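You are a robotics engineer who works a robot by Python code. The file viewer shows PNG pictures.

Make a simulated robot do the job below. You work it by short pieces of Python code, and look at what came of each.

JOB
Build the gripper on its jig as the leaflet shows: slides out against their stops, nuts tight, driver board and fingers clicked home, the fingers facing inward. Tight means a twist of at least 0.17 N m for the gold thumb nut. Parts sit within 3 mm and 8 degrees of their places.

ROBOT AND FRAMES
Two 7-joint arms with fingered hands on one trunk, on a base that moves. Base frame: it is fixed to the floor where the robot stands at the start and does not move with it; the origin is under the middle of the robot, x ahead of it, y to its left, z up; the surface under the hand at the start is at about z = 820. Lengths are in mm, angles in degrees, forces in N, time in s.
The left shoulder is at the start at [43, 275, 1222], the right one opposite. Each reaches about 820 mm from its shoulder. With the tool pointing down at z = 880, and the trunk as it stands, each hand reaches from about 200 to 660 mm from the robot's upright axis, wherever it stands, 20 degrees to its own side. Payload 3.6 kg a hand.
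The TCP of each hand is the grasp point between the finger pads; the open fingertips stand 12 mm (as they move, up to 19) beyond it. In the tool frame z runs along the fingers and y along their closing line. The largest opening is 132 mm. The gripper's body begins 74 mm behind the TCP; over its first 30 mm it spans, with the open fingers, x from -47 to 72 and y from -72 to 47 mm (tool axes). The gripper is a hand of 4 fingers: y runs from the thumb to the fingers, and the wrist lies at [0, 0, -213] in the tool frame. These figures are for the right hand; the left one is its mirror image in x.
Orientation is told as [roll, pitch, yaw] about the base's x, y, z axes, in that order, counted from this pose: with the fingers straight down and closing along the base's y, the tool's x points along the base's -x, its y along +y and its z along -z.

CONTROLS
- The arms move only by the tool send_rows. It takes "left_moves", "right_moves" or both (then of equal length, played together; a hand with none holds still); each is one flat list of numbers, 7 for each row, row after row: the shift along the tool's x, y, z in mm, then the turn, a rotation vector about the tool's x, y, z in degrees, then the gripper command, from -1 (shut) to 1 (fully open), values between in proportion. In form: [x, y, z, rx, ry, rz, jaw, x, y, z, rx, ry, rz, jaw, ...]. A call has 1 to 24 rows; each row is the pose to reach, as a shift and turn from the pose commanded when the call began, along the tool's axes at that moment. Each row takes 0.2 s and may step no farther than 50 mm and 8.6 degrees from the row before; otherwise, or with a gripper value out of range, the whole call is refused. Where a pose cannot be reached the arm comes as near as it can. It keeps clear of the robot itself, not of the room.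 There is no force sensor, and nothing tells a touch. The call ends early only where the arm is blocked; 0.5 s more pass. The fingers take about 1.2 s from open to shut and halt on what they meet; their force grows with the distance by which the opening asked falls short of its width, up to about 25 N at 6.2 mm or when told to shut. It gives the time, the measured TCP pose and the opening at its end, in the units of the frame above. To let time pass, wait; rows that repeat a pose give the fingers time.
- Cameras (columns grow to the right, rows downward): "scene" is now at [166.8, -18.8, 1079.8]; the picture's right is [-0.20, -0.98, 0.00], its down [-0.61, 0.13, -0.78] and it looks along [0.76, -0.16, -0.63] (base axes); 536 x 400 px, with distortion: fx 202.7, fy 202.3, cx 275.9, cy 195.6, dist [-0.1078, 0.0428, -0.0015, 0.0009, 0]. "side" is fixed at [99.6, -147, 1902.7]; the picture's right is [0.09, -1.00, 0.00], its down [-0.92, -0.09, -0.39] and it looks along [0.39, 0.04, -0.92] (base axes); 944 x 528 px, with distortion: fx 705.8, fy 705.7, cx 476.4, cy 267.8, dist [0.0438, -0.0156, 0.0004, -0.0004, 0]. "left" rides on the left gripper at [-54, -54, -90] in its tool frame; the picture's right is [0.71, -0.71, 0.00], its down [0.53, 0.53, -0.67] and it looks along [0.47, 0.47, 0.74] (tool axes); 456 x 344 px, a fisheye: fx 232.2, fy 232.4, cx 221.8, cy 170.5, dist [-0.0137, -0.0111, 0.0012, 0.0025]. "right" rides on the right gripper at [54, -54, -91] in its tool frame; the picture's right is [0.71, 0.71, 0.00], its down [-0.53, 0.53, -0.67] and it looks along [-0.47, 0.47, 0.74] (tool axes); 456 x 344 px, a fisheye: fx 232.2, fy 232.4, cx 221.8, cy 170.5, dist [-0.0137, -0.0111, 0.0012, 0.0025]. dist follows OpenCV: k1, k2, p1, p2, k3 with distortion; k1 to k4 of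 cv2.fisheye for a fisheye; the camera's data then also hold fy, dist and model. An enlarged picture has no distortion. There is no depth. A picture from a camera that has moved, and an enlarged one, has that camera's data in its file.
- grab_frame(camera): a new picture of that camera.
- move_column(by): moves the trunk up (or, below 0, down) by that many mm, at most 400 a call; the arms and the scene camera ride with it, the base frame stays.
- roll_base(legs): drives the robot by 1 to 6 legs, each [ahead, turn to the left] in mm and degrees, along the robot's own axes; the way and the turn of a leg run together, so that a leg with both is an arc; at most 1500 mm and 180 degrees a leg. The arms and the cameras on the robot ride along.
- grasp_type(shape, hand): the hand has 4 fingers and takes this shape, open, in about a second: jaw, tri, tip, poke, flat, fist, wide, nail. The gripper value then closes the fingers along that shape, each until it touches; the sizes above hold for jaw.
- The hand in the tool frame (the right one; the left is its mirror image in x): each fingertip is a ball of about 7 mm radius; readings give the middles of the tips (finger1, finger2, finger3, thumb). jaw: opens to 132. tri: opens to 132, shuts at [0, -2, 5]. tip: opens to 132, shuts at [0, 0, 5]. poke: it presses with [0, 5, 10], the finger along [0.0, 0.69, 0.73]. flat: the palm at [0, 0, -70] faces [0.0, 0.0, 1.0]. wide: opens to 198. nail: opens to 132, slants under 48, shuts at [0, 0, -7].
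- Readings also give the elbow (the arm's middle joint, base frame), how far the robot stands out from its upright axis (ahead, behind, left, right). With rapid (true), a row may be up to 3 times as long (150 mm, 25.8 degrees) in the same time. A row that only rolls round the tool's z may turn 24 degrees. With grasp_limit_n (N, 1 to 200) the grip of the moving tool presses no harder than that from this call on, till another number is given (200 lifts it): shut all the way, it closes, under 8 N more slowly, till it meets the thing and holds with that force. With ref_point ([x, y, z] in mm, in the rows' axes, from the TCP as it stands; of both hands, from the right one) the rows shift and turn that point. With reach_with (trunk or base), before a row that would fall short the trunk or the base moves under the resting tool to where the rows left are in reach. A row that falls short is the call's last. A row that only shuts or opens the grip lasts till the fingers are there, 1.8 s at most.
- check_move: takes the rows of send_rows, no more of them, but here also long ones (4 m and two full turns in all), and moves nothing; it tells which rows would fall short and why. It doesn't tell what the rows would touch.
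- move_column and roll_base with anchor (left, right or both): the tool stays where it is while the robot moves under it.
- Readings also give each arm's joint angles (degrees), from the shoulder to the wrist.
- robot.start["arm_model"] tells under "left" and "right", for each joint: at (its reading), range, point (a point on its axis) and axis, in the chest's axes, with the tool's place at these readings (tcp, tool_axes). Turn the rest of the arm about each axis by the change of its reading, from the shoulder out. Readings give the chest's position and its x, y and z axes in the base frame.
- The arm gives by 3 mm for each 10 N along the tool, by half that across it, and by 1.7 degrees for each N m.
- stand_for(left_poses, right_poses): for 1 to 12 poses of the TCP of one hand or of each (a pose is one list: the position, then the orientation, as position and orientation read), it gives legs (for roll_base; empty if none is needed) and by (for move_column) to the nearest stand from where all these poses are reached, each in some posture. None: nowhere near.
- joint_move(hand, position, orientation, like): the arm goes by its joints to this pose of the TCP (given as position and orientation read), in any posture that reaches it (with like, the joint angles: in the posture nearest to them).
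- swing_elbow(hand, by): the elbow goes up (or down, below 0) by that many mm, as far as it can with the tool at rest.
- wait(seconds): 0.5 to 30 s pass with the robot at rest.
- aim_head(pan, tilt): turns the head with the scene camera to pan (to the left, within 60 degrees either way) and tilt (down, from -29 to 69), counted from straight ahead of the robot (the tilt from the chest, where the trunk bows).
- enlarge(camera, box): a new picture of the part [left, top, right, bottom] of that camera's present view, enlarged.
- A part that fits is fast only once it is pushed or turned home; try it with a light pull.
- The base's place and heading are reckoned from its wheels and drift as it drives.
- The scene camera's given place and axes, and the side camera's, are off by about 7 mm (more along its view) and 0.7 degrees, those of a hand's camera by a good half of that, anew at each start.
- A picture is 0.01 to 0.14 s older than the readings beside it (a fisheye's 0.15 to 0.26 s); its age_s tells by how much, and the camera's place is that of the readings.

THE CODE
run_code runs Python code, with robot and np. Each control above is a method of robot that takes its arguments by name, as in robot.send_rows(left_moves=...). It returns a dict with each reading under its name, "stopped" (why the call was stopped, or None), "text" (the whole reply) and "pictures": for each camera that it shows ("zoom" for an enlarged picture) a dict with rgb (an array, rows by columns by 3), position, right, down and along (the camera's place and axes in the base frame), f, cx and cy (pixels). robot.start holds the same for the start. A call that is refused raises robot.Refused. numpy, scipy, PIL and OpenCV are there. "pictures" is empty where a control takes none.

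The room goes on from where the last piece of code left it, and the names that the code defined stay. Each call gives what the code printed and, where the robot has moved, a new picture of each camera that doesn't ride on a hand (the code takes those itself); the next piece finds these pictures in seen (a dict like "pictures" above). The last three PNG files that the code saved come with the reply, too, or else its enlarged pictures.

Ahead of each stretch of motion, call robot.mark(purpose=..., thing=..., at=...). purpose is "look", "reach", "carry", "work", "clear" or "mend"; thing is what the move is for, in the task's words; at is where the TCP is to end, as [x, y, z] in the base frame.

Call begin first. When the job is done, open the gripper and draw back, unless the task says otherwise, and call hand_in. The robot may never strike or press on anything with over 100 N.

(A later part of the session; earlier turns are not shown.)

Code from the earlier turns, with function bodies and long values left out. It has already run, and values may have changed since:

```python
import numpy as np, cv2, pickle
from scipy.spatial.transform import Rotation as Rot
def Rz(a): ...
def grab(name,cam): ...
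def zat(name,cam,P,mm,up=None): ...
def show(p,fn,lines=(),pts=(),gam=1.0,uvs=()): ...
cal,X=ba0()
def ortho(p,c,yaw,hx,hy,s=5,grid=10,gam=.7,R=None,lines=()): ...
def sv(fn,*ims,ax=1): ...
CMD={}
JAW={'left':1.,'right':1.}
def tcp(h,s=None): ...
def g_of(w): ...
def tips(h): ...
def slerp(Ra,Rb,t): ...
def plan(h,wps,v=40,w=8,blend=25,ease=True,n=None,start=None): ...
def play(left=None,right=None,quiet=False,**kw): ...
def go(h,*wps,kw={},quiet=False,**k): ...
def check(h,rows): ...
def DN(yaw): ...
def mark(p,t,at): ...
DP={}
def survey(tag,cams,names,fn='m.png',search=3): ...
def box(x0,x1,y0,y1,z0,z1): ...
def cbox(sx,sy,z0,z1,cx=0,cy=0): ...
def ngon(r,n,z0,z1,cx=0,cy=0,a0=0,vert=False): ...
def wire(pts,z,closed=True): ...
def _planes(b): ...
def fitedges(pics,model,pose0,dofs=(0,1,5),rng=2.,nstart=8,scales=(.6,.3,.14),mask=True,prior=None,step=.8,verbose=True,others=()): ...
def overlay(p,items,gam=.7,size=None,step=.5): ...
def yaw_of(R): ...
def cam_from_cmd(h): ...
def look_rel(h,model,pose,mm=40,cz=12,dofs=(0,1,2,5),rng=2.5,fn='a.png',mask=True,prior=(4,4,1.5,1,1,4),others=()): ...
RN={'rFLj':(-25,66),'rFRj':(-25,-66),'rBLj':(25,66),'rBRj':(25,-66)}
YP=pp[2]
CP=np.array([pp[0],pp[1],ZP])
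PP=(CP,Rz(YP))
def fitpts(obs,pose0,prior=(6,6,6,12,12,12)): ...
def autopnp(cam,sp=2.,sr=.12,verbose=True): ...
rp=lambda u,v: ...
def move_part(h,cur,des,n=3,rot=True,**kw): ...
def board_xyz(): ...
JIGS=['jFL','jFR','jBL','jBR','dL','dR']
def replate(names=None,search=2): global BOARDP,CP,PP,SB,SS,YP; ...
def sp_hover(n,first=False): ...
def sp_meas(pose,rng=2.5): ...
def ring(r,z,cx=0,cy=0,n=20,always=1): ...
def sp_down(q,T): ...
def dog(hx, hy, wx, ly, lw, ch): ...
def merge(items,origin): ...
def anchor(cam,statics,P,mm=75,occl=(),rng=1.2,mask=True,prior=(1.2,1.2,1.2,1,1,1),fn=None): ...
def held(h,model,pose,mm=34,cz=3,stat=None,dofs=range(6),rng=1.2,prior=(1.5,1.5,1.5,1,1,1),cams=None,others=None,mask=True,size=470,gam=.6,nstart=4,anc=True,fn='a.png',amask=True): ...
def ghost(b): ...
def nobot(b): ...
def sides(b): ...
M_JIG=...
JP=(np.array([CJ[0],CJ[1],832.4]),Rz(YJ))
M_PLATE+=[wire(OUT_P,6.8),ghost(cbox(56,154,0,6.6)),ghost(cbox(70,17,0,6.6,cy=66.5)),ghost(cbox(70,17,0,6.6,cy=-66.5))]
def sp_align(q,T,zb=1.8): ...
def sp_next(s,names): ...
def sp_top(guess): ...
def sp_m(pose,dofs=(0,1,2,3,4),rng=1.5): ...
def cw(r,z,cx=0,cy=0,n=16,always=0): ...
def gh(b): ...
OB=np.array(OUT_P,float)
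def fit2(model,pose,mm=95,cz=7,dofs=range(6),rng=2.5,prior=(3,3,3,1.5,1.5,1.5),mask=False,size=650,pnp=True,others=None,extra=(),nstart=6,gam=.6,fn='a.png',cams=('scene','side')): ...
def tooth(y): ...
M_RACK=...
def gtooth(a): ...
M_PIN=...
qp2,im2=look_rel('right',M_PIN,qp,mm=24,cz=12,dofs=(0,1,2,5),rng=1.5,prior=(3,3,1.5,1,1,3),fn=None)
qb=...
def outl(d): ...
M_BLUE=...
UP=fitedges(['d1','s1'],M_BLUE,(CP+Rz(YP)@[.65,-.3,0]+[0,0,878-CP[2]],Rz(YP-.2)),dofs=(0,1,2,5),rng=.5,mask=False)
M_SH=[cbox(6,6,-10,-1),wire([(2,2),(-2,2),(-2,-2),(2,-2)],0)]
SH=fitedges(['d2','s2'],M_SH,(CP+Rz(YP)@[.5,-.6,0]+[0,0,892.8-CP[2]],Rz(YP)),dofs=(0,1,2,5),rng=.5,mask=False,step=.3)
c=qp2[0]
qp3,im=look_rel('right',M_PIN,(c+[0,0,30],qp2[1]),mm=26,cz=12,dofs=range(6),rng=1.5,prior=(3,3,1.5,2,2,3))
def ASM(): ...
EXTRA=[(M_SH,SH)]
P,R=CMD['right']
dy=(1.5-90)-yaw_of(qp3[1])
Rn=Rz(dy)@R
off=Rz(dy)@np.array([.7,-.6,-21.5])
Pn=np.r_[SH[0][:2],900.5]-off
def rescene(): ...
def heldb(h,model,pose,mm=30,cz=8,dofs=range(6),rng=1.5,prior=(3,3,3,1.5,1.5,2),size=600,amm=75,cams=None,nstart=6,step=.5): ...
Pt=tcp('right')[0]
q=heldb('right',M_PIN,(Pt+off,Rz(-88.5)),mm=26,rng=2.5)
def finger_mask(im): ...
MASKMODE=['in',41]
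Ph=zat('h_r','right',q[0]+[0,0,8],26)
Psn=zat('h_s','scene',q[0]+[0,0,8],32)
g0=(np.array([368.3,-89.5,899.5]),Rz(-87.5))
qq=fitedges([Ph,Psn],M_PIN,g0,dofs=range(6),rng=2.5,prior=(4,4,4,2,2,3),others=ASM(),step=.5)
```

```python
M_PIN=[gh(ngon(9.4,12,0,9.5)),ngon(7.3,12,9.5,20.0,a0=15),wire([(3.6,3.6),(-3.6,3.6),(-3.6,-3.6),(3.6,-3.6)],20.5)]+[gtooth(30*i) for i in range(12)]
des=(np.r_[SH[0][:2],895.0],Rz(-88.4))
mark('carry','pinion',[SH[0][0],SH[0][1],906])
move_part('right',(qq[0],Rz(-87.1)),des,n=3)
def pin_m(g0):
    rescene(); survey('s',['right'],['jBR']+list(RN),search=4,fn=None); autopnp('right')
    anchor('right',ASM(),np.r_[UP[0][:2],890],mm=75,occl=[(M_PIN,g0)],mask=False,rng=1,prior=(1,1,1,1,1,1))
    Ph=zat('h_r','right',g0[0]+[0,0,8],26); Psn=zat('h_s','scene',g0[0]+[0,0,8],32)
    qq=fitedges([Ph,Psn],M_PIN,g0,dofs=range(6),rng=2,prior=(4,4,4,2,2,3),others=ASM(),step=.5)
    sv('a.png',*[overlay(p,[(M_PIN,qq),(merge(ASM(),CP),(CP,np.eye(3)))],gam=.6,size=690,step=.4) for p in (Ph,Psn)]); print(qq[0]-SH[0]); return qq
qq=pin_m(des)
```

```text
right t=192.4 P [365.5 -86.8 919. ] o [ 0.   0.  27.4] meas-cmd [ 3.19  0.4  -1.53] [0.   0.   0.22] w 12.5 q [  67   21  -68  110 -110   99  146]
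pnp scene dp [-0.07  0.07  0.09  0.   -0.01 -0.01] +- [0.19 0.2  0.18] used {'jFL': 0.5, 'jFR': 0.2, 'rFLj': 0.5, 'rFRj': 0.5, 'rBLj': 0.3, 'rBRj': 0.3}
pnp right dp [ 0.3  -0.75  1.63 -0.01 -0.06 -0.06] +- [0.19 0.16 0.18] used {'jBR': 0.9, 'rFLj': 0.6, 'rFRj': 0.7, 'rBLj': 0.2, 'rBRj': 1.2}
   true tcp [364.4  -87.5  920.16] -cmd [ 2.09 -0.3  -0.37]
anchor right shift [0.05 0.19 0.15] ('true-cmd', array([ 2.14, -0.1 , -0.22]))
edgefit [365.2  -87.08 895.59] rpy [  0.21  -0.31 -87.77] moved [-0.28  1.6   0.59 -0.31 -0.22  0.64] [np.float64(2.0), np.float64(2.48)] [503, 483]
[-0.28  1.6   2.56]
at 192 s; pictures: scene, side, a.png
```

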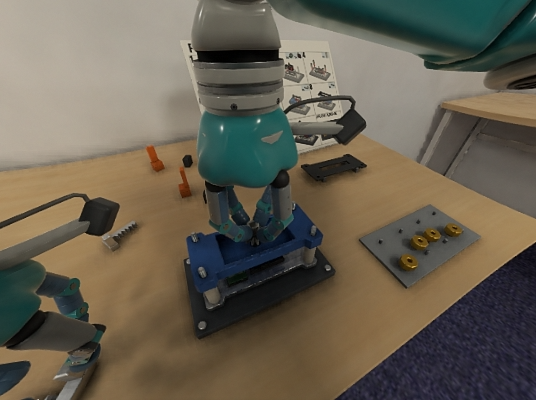

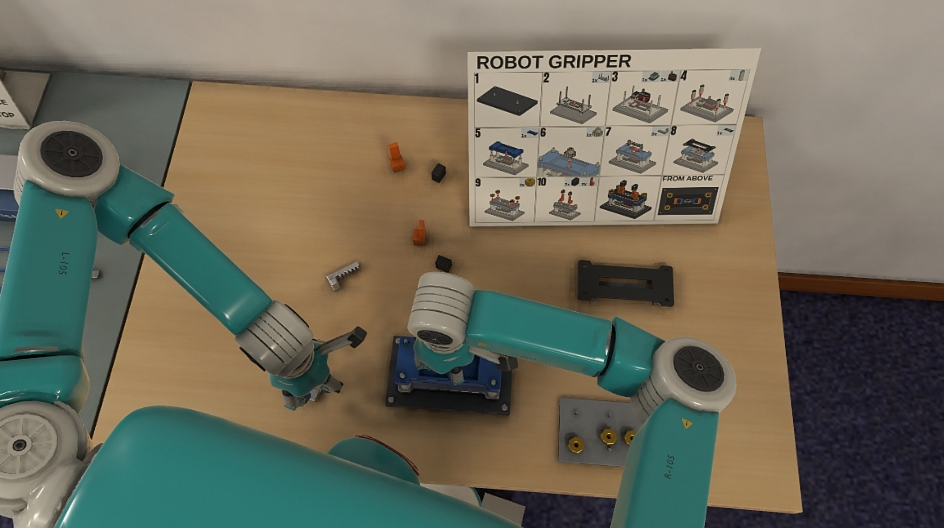

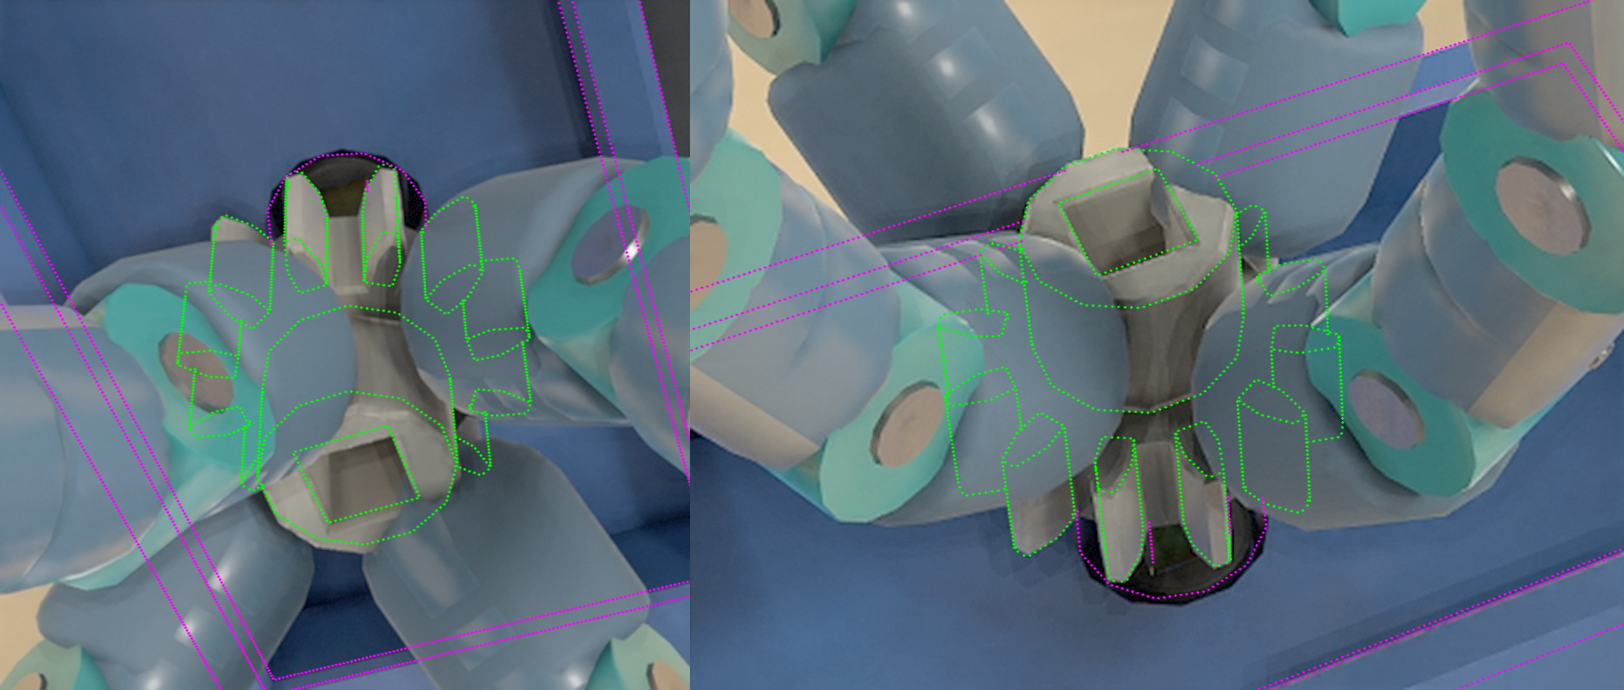

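```python
P,R=CMD['right']
go('right',(P+[.25,-1.45,-1.2],Rz(-.3)@R),n=2)
qq=pin_m((np.r_[SH[0][:2],894.4],Rz(-88.2)))
e=(SH[0]-qq[0]); e[2]=0
if np.linalg.norm(e)<.75:
    P,R=CMD['right']; dz=qq[0][2]-883.6
    play(right=[(P+.7*e-[0,0,z],R,JAW['right']) for z in (1.5,3,5,8,dz-.8,dz)]); print(tips('right'))
    qq=pin_m((np.r_[SH[0][:2],884],Rz(-88.2)))
```

```text
right t=193.0 P [363.9 -88.6 918.3] o [ 0.   0.  26.8] meas-cmd [ 1.34  0.05 -1.03] [ 0.    0.   -0.08] w 12.5 q [  66   22  -68  110 -110   98  147]
pnp scene dp [ 0.01  0.16  0.02 -0.    0.    0.01] +- [0.19 0.2  0.18] used {'jFL': 0.6, 'jFR': 0.5, 'rFLj': 0.2, 'rFRj': 1.1, 'rBLj': 0.2, 'rBRj': 1.6}
pnp right dp [-2.21  0.5   0.91 -0.01 -0.06  0.04] +- [0.19 0.16 0.18] used {'jBR': 0.9, 'rFLj': 0.6, 'rFRj': 0.6, 'rBLj': 0.3, 'rBRj': 1.2}
   true tcp [362.91 -87.61 919.27] -cmd [ 0.35  1.03 -0.06]
anchor right shift [0.06 0.11 0.13] ('true-cmd', array([0.41, 1.14, 0.07]))
edgefit [363.78 -88.26 896.04] rpy [  0.92  -2.1  -89.85] moved [-1.7   0.41  1.64 -2.09 -0.95 -1.64] [np.float64(2.32), np.float64(2.32)] [485, 542]
[-1.7   0.41  3.01]
at 193 s; pictures: scene, side, a.png
```

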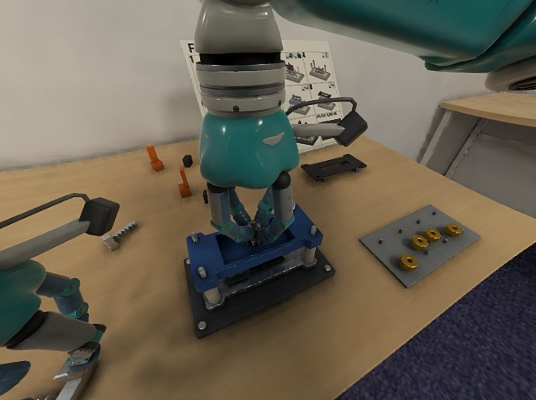

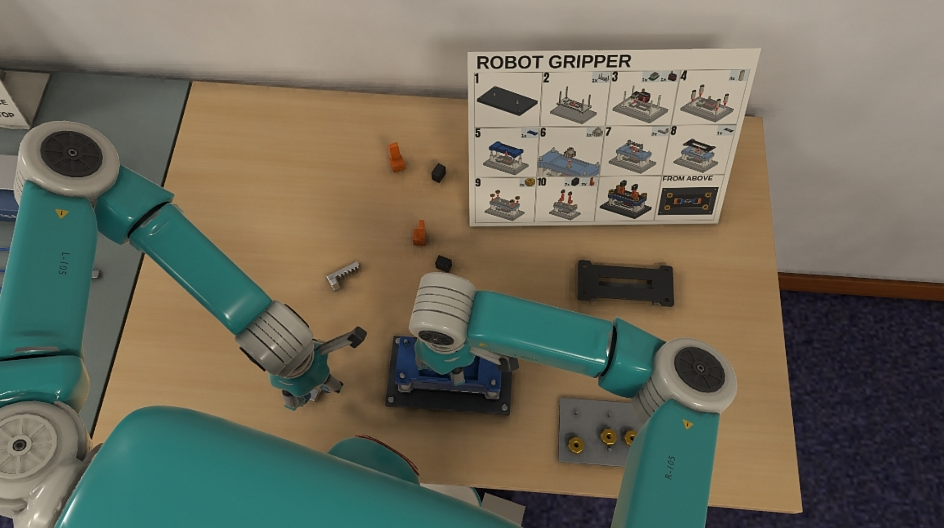

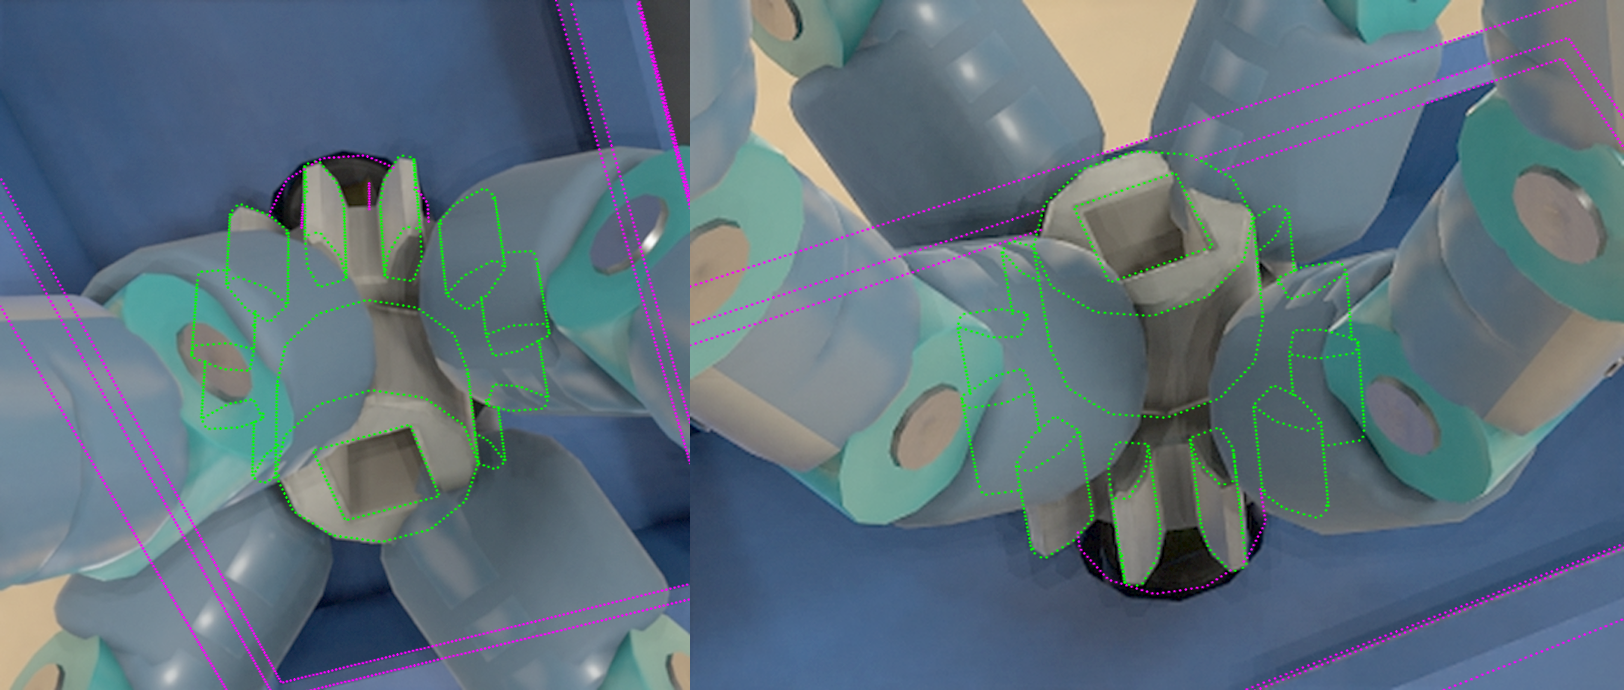

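```python
cur=(qq[0],slerp(Rz(-89.2),qq[1],.7))
move_part('right',cur,(np.r_[SH[0][:2]-[.3,0],894.2],Rz(-88.4)),n=2)
qq=pin_m((np.r_[SH[0][:2],894.2],Rz(-88.4)))
e=(SH[0]-qq[0]); e[2]=0
if np.linalg.norm(e)<.9:
    P,R=CMD['right']; dz=qq[0][2]-883.8
    play(right=[(P+.6*e-[0,0,z],R,JAW['right']) for z in (1.5,3,5,8,dz-.8,dz)]); print(tips('right'))
    qq=pin_m((np.r_[SH[0][:2],884],Rz(-88.2)))
```

```text
right t=193.8 P [366.2 -88.2 916.3] o [ 1.5 -0.1 28.1] meas-cmd [ 1.98  1.47 -1.21] [-0.08 -0.06 -0.03] w 12.5 q [  66   22  -68  110 -110   97  144]
pnp scene dp [ 0.01  0.16  0.03 -0.01  0.    0.01] +- [0.19 0.2  0.18] used {'jFL': 0.6, 'jFR': 0.5, 'rFLj': 0.2, 'rFRj': 1.2, 'rBLj': 0.1, 'rBRj': 1.7}
pnp right dp [-0.23  0.17 -0.76  0.03  0.01 -0.09] +- [0.28 0.22 0.3 ] used {'rFLj': 0.1, 'rBLj': 0.4, 'rBRj': 0.3}
   true tcp [364.73 -89.22 915.72] -cmd [ 0.51  0.45 -1.8 ]
anchor right shift [-0.24 -0.02  0.84] ('true-cmd', array([ 0.27,  0.43, -0.96]))
edgefit [365.11 -88.73 892.99] rpy [  0.21   0.01 -89.09] moved [-0.37 -0.05 -1.21  0.02 -0.21 -0.69] [np.float64(2.62), np.float64(2.15)] [471, 542]
[-0.37 -0.05 -0.04]
right t=195.2 P [366.3 -89.8 908.3] o [ 1.5 -0.1 28.2] meas-cmd [ 1.85 -0.16 -0.02] [-0.08 -0.06  0.07] w 12.6 q [  65   22  -68  109 -111   96  144]
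[[ 14.3  -0.2   6.4]
 [  0.5  11.2   3.7]
 [-13.4   0.6   6.1]
 [  0.  -10.5   4. ]]
pnp scene dp [ 0.    0.11  0.03 -0.01  0.    0.01] +- [0.19 0.2  0.18] used {'jFL': 0.7, 'jFR': 0.5, 'rFLj': 0.4, 'rFRj': 1.1, 'rBLj': 0.1, 'rBRj': 1.4}
pnp right dp [-1.25  1.27  1.79  0.03 -0.12 -0.01] +- [0.18 0.19 0.3 ] used {'jBR': 0.9, 'rFRj': 0.6, 'rBRj': 0.8}
   true tcp [365.22 -89.7  908.07] -cmd [ 0.78 -0.06 -0.25]
anchor right shift [0.   0.05 0.56] ('true-cmd', array([ 0.78, -0.01,  0.31]))
edgefit [366.02 -89.12 884.32] rpy [  0.71  -1.06 -89.26] moved [ 0.54 -0.44  0.32 -1.04 -0.74 -1.05] [np.float64(2.49), np.float64(2.11)] [476, 527]
[ 0.54 -0.44 -8.72]
at 195 s; pictures: scene, side, a.png
```

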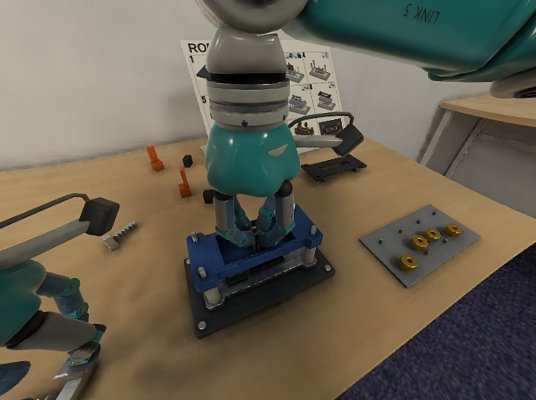

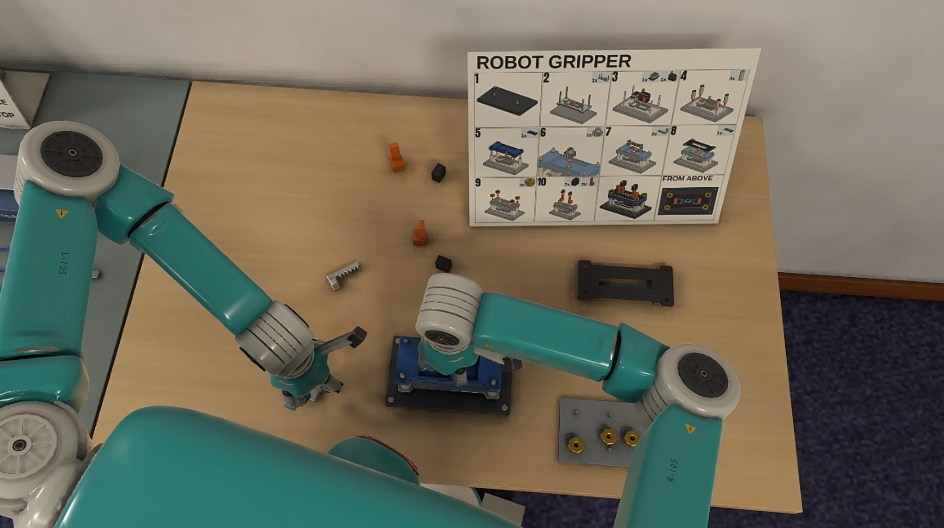

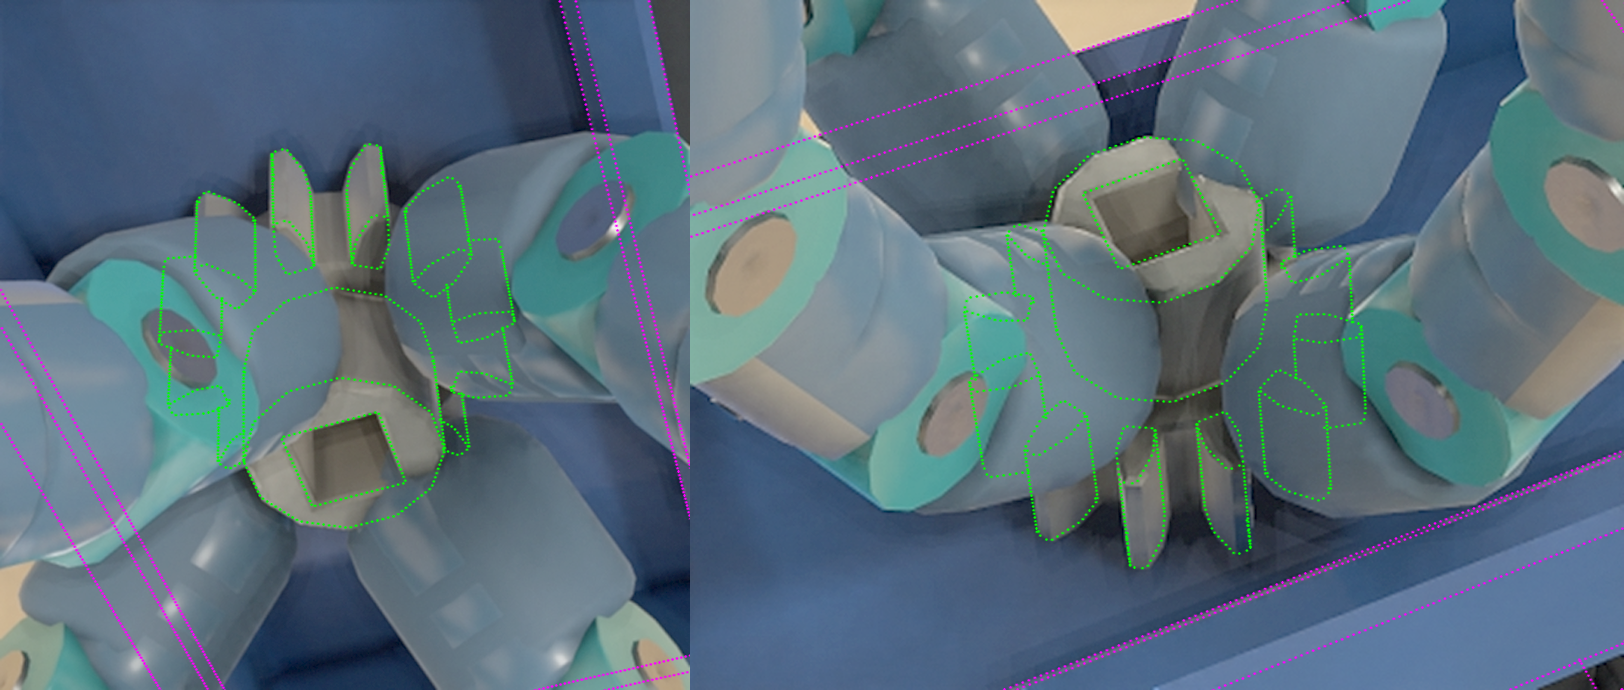

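```python
P,R=CMD['right']; CC=np.mean([X[n] for n in ('cFL','cFR','cBL','cBR')],0); print(CC)
mark('clear','pinion',P+[0,0,40])
play(right=[(P,R,g_of(26))],quiet=True)
mark('reach','cover',[CC[0],CC[1],885])
go('right',(P+[0,0,42],None,g_of(30)),([CC[0]-20,CC[1]+30,940],DN(46.5),g_of(100)),([CC[0],CC[1],885],None,g_of(104)),v=45,blend=25)
replate(); MASKMODE[0]='all'
EXTRA=[]
UP=fitedges([zat('d1','side',CP+[0,0,55],110),zat('s1','scene',CP+[0,0,55],90)],M_BLUE,UP,dofs=(0,1,2,5),rng=.7,mask=False,others=[(M_PIN,qq)])
s2=zat('s2','scene',CP+[0,0,58],28); d2=zat('d2','side',CP+[0,0,58],40)
PINP=fitedges([s2,d2],M_PIN,(np.r_[SH[0][:2],883.5],Rz(-88.5)),dofs=range(6),rng=.8,mask=False,step=.4,prior=(3,3,3,1,1,3),others=ASM())
sv('a.png',overlay(s2,[(M_PIN,PINP),(M_BLUE,UP)],size=520),overlay(d2,[(M_PIN,PINP),(M_BLUE,UP)],size=520))
c=zat('c1','right',CC,95); s=zat('c2','scene',CC,110); sv('b.png',show(c,None,gam=.6),show(s,None,gam=.6))
```

```text
[ 542.23 -353.47  835.33]
right t=199.2 P [ 544.1 -353.1  883. ] o [ 0.  -0.2 46.4] meas-cmd [ 1.87  0.37 -2.  ] [ 0.14 -0.14 -0.1 ] w 101.9 q [  66   39  -64   67 -104   84   70]
plate [365.05 -88.17   1.33] was [365.   -88.17] 1.31 res [0.11 0.09 0.11 0.05 0.06 0.05 0.29 0.05]
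edgefit [365.39 -88.24 878.73] rpy [0.   0.   1.16] moved [-0.06  0.02  0.09  0.    0.    0.03] [np.float64(3.58), np.float64(3.4)] [1459, 1394]
edgefit [365.55 -88.82 883.3 ] rpy [ -0.18   0.32 -89.54] moved [ 0.07 -0.14 -0.2   0.32  0.18 -1.04] [np.float64(4.01), np.float64(4.24)] [968, 1194]
at 199 s; pictures: scene, side, m.png, a.png, b.png
```

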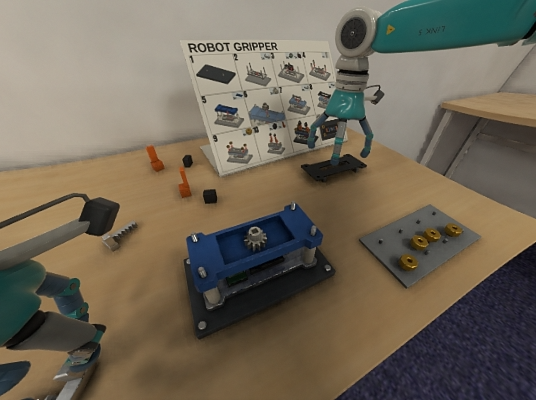

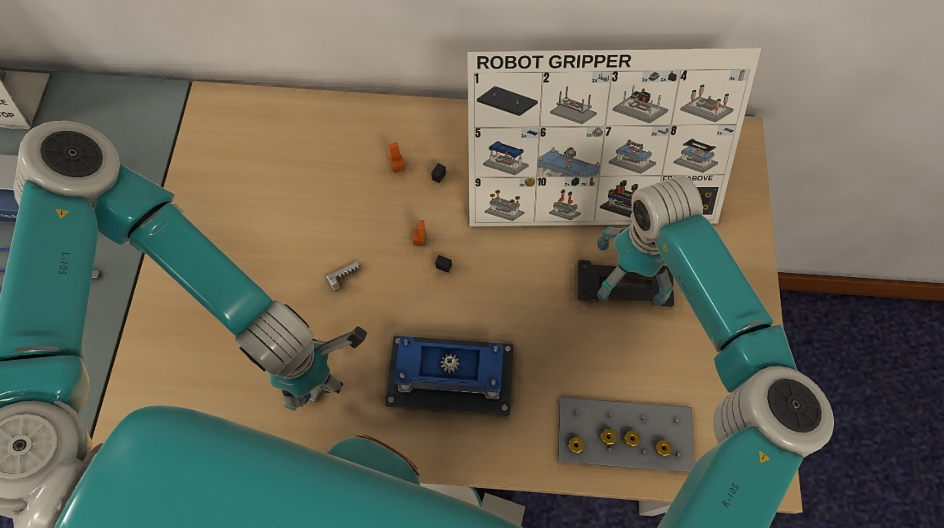

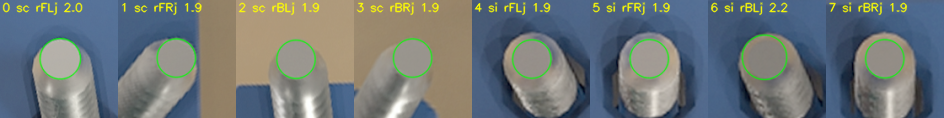

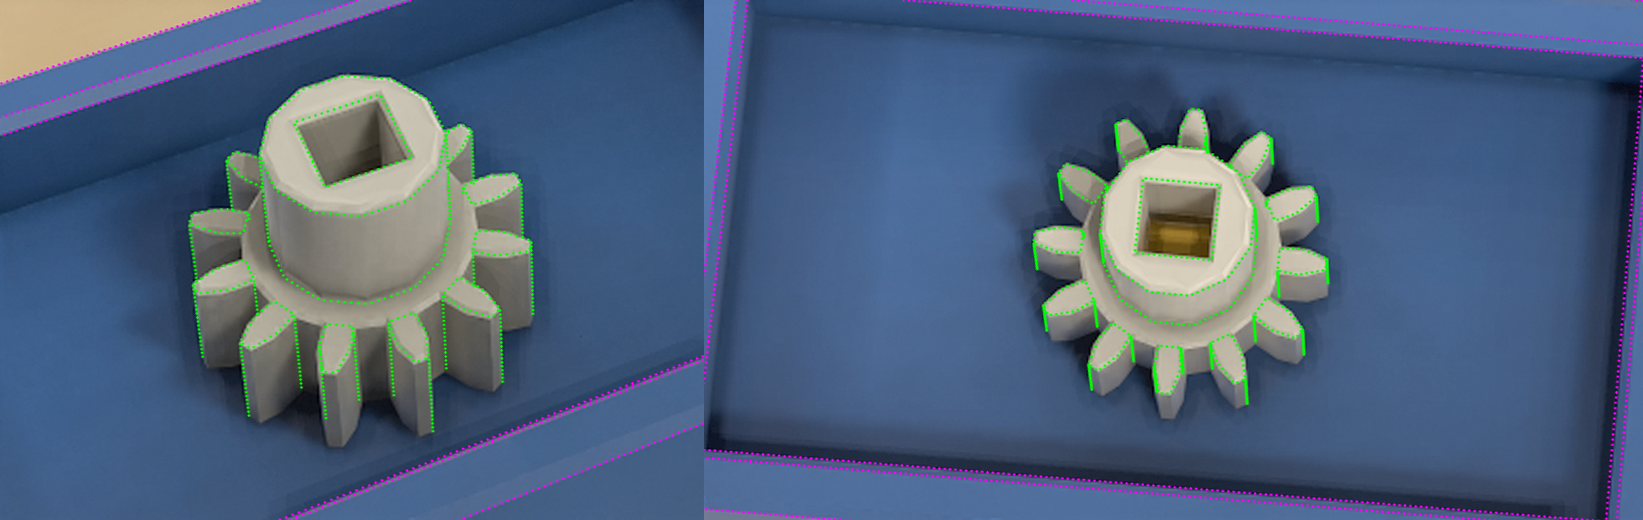

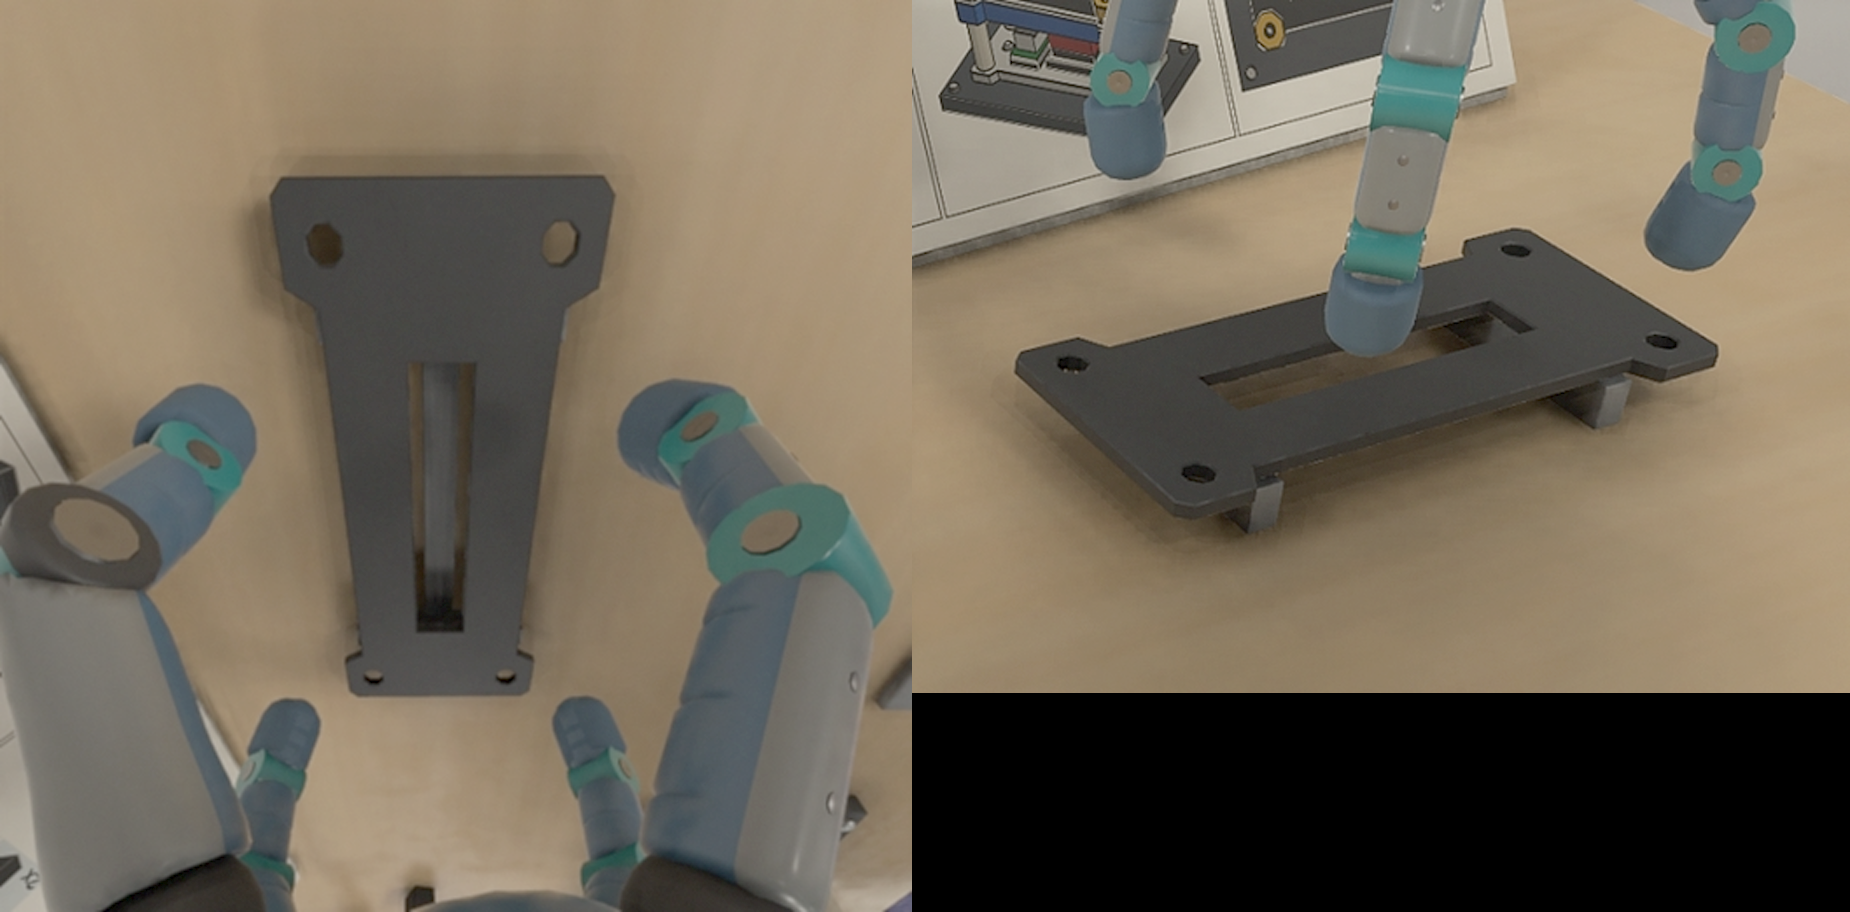

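```python
EXTRA=[(M_PIN,PINP)]
cam_from_cmd('left')
p=zat('rb','left',qb[0]+qb[1]@[-6,14,12],42)
d=zat('rbd','side',[520,112,830],60); s=zat('rbs','scene',[518,118,830],60)
sv('a.png',overlay(p,[(M_RACK,qb)],size=900,step=.7),ortho(p,qb[0]+qb[1]@[-8,20,10],yaw_of(qb[1]),20,35,s=12,grid=2))
sv('b.png',show(d,None,gam=.7),show(s,None,gam=.7))
```

```text
at 199 s; pictures: a.png, b.png
```

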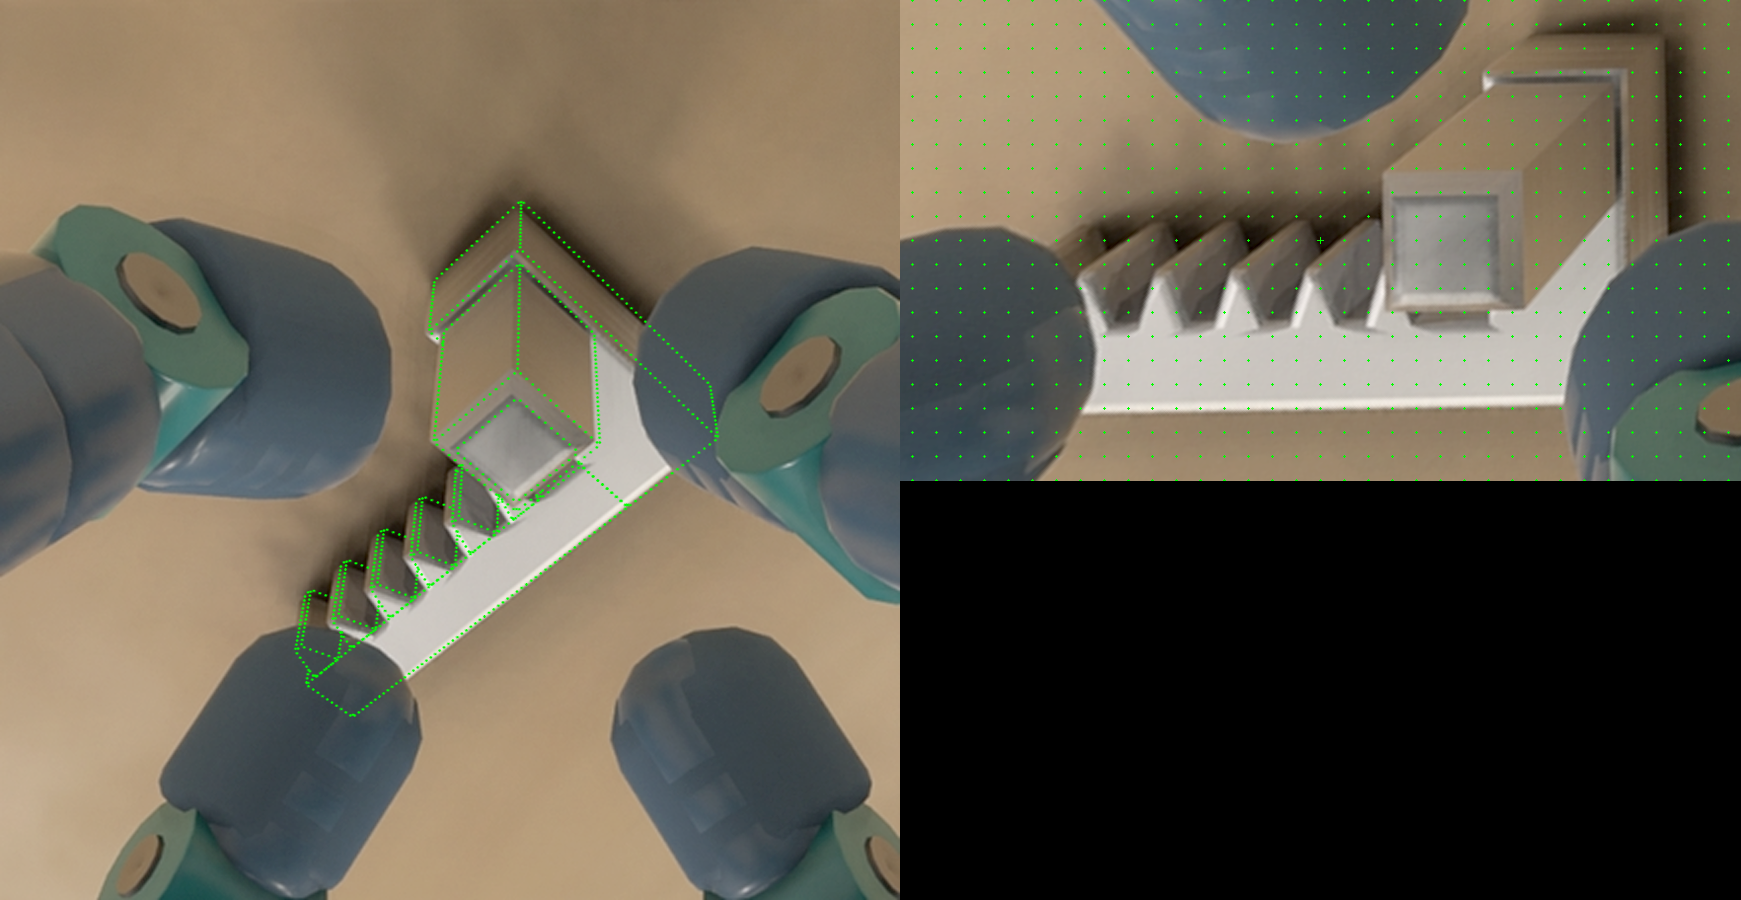

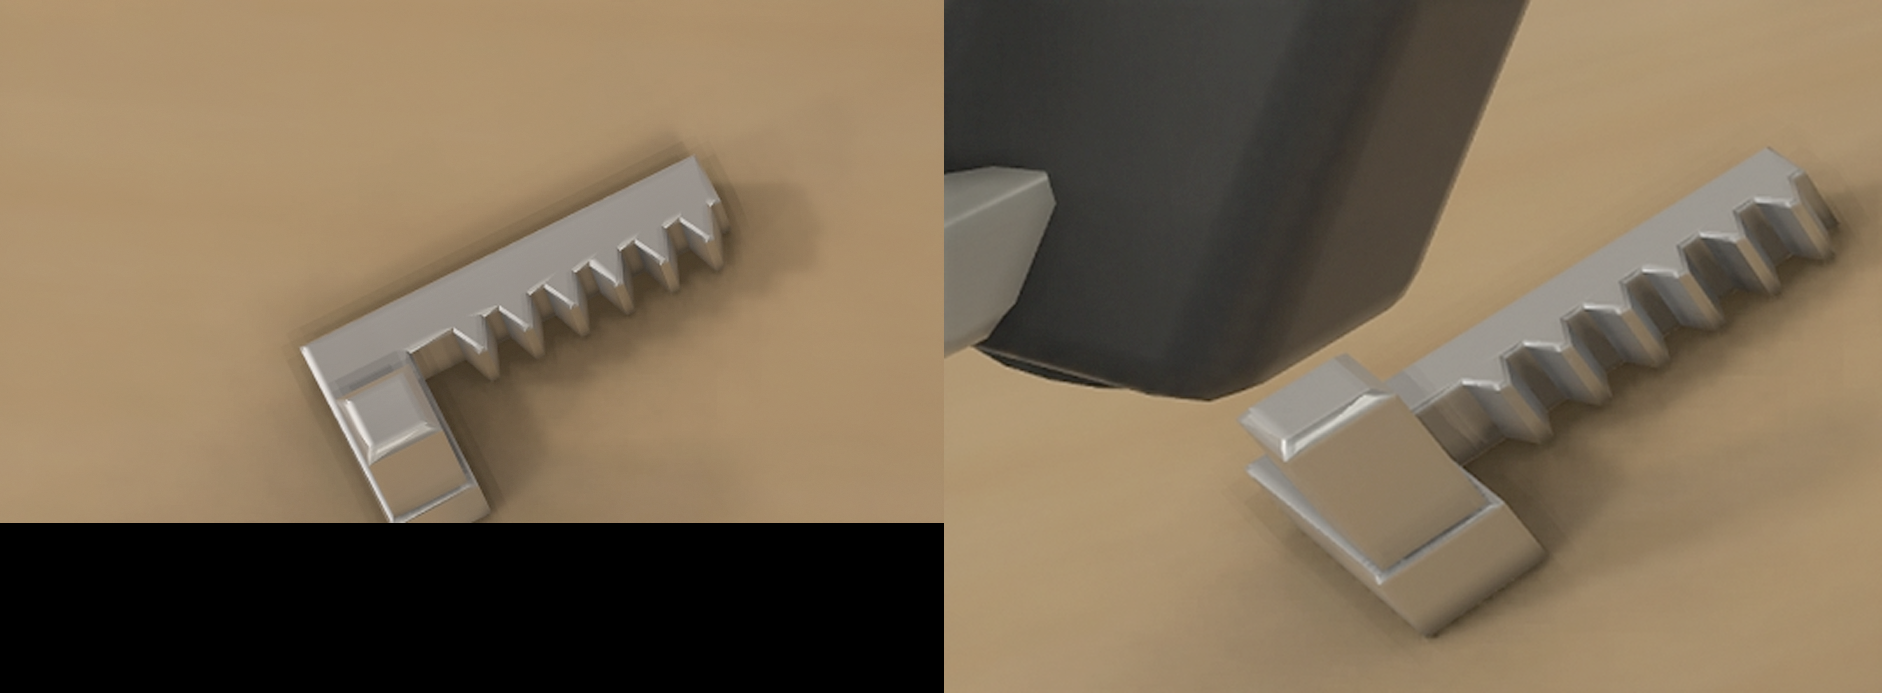

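```python
M_RACK=[box(-22,-15,6,48.7,0,9.6),box(-22,6,-6,6,0,9.6),cbox(10,10,10,28.3),wire([(3.7,3.7),(-3.7,3.7),(-3.7,-3.7),(3.7,-3.7)],29.6)]+[dict(tooth(13.85+6.283*i),z=(0,9.6)) for i in range(6)]
qb=fitedges([p],M_RACK,(qb[0],Rz(-16)),dofs=(0,1,2,5),rng=1,prior=(3,3,2,1,1,3),step=.5,nstart=12)
RA=fitedges([d,s],M_RACK,(np.array([500,125,820.3]),Rz(180+33)),dofs=(0,1,2,5),rng=4,prior=(8,8,2,1,1,8),step=.6,nstart=16)
sv('b.png',overlay(p,[(M_RACK,qb)],size=520,step=.7),overlay(d,[(M_RACK,RA)],size=520,step=.7),overlay(s,[(M_RACK,RA)],size=520,step=.7))
c=qb[0]; yb=yaw_of(qb[1]); mark('reach','near slide',c+[0,0,25.5])
go('left',(c+[0,0,25.8],DN(yb),g_of(22)),n=4,quiet=True)
play(left=[(*CMD['left'],g_of(1.5))]*2,grasp_limit_n=200); print(tips('left'))
P,R=CMD['left']; mark('carry','near slide',[366,-124,909])
play(left=[(P+[0,0,z],R,JAW['left']) for z in (3,9,18,30)]); print(tips('left'))
qb2,im=look_rel('left',M_RACK,(c+[0,0,30],qb[1]),mm=55,cz=12,dofs=range(6),rng=1.5,prior=(3,3,1.5,2,2,3),fn=None)
sv('a.png',overlay('rel_left',[(M_RACK,qb2)],size=900,step=1))
print(qb2[0]-CMD['left'][0])
```

```text
edgefit [327.03 112.7  821.28] rpy [  0.     0.   -17.01] moved [ 0.57 -0.1   1.4   0.    0.   -1.01] [np.float64(2.76)] [1087]
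edgefit [492.02 114.24 819.24] rpy [   0.      0.   -145.46] moved [ -7.98 -10.76  -1.06   0.     0.     1.54] [np.float64(2.87), np.float64(2.11)] [1436, 1276]
left t=201.9 P [327.7 113.1 846.9] o [  0.2   0.1 -16.9] meas-cmd [ 0.67  0.4  -0.18] [0.22 0.04 0.11] w 5.4 q [  78   45 -105  136 -120   68   18]
[[-7.6  0.2  4.4]
 [-0.8  8.8  4.8]
 [ 9.2 -0.1  4.7]
 [-0.7 -7.9  3.9]]
left t=203.2 P [328.  111.7 876.9] o [  0.2   0.1 -17. ] meas-cmd [ 0.97 -1.   -0.18] [0.22 0.04 0.01] w 5.4 q [  81   48 -103  139 -115   69   18]
[[-7.6  0.2  4.4]
 [-0.8  8.8  4.8]
 [ 9.2 -0.1  4.7]
 [-0.7 -7.9  3.9]]
edgefit [324.63 115.23 847.77] rpy [ -2.84   1.97 -13.93] moved [-2.39  2.53 -3.51 -2.22  2.66  3.13] [np.float64(2.68)] [156]
[ -2.39   2.53 -29.31]
at 203 s; pictures: scene, side, a.png
```

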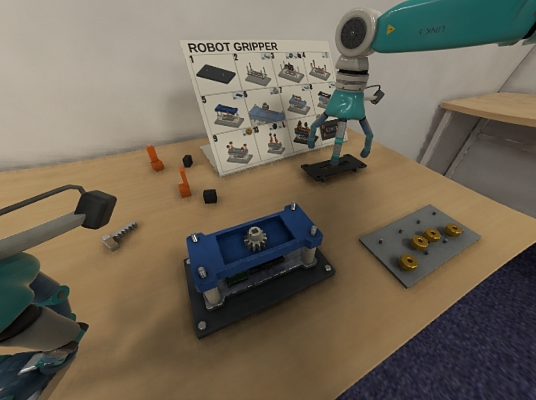

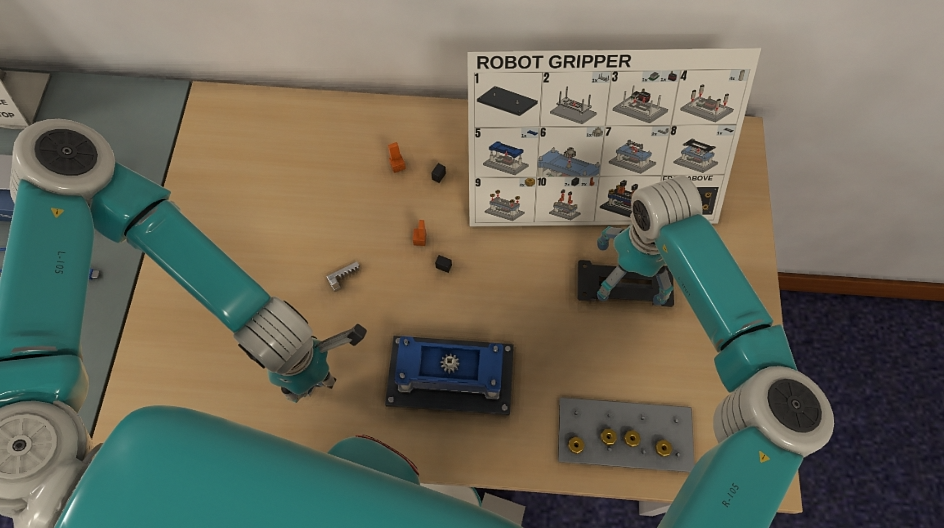

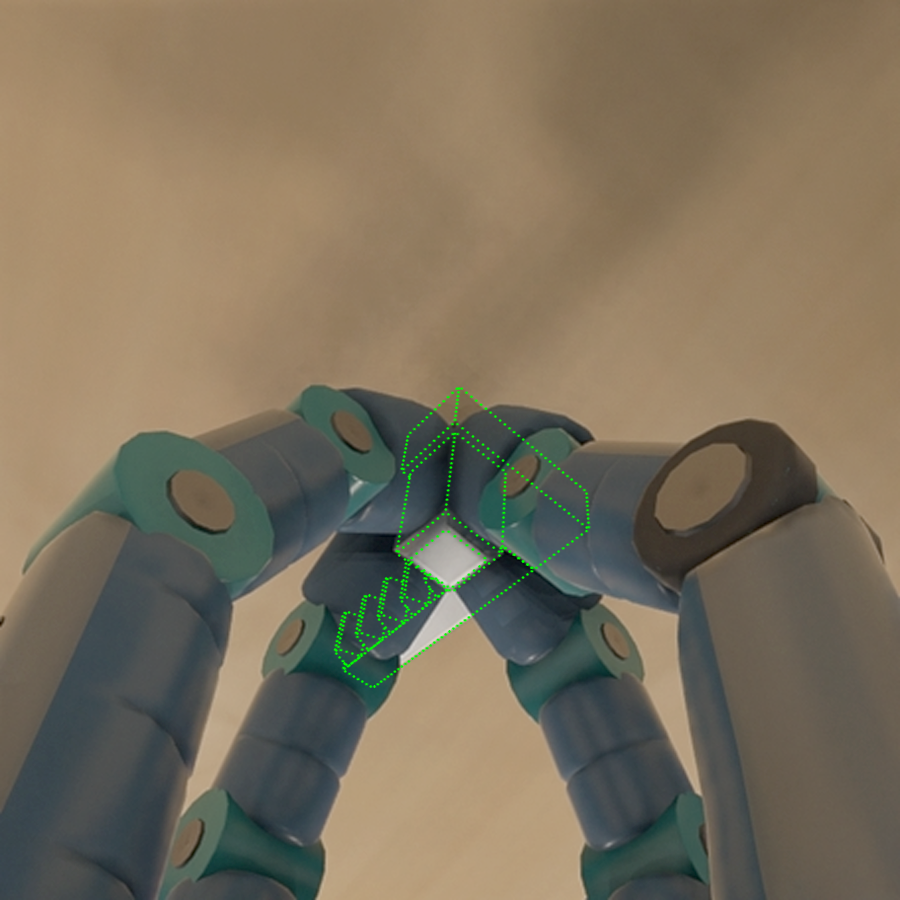

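```python
def U2W(v): return np.r_[(UP[0]+UP[1]@np.r_[v[0],v[1],0])[:2],v[2]]
YH=yaw_of(UP[1])
Tn=U2W([.15,-36.0,900]); P,R=CMD['left']; Rn=DN(YH)
mark('carry','near slide',[Tn[0],Tn[1],909])
rows=plan('left',[([331,65,925],DN(-12)),([350,0,946],DN(-4)),([Tn[0]-1,Tn[1],947],Rn),([Tn[0]-1,Tn[1],927],)],v=38,blend=25); check('left',rows)
play(left=rows); print(tips('left'))
MASKMODE[:]=['in',31]
def rack_m(g0,rng=2,size=640,prior=(4,4,4,2,2,3),cams=('scene','side')):
    rescene(); c=g0[0]+g0[1]@[-10,16,8]
    Ps=[zat('k_'+k,k,c,46 if k=='scene' else 68) for k in cams]
    q=fitedges(Ps,M_RACK,g0,dofs=range(6),rng=rng,prior=prior,others=ASM(),step=.6,nstart=10)
    ims=[overlay(p,[(M_RACK,q),(merge(ASM(),CP),(CP,np.eye(3)))],gam=.6,size=size,step=.6) for p in Ps]
    w=int(size*1.4); sv('a.png',*[i[:,max(0,(i.shape[1]-w)//2):(i.shape[1]+w)//2] for i in ims])
    print('local',UP[1].T@(q[0]-np.r_[UP[0][:2],0]),'rot',Rot.from_matrix(UP[1].T@q[1]).as_euler('xyz',degrees=True)); return q
qr=rack_m((tcp('left')[0]-[0,0,26.5],Rz(YH)),rng=2.5)
```

```text
left 9 rows: every row is in reach
left t=206.2 P [ 364.6 -124.6  925.6] o [0.1 0.1 0.8] meas-cmd [-0.66 -0.37 -1.4 ] [ 0.1   0.1  -0.36] w 5.2 q [ 92  12 -88  94 -92  75  23]
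[[-7.6  0.2  4.4]
 [-0.8  8.8  4.8]
 [ 9.2 -0.1  4.7]
 [-0.7 -7.9  3.9]]
pnp scene dp [-0.09  0.05  0.21  0.02  0.04 -0.01] +- [0.2  0.2  0.19] used {'jFL': 1.2, 'jFR': 0.9, 'dL': 1.5, 'dR': 3.0, 'rFLj': 0.7, 'rFRj': 0.9, 'rBLj': 0.8}
edgefit [ 362.52 -124.26  899.77] rpy [-2.13  2.78  0.64] moved [-2.08  0.34  0.67 -2.17  2.75 -0.47] [np.float64(3.15), np.float64(2.25)] [852, 819]
local [ -3.59 -35.95 899.77] rot [-2.13  2.78 -0.52]
at 206 s; pictures: scene, side, a.png
```

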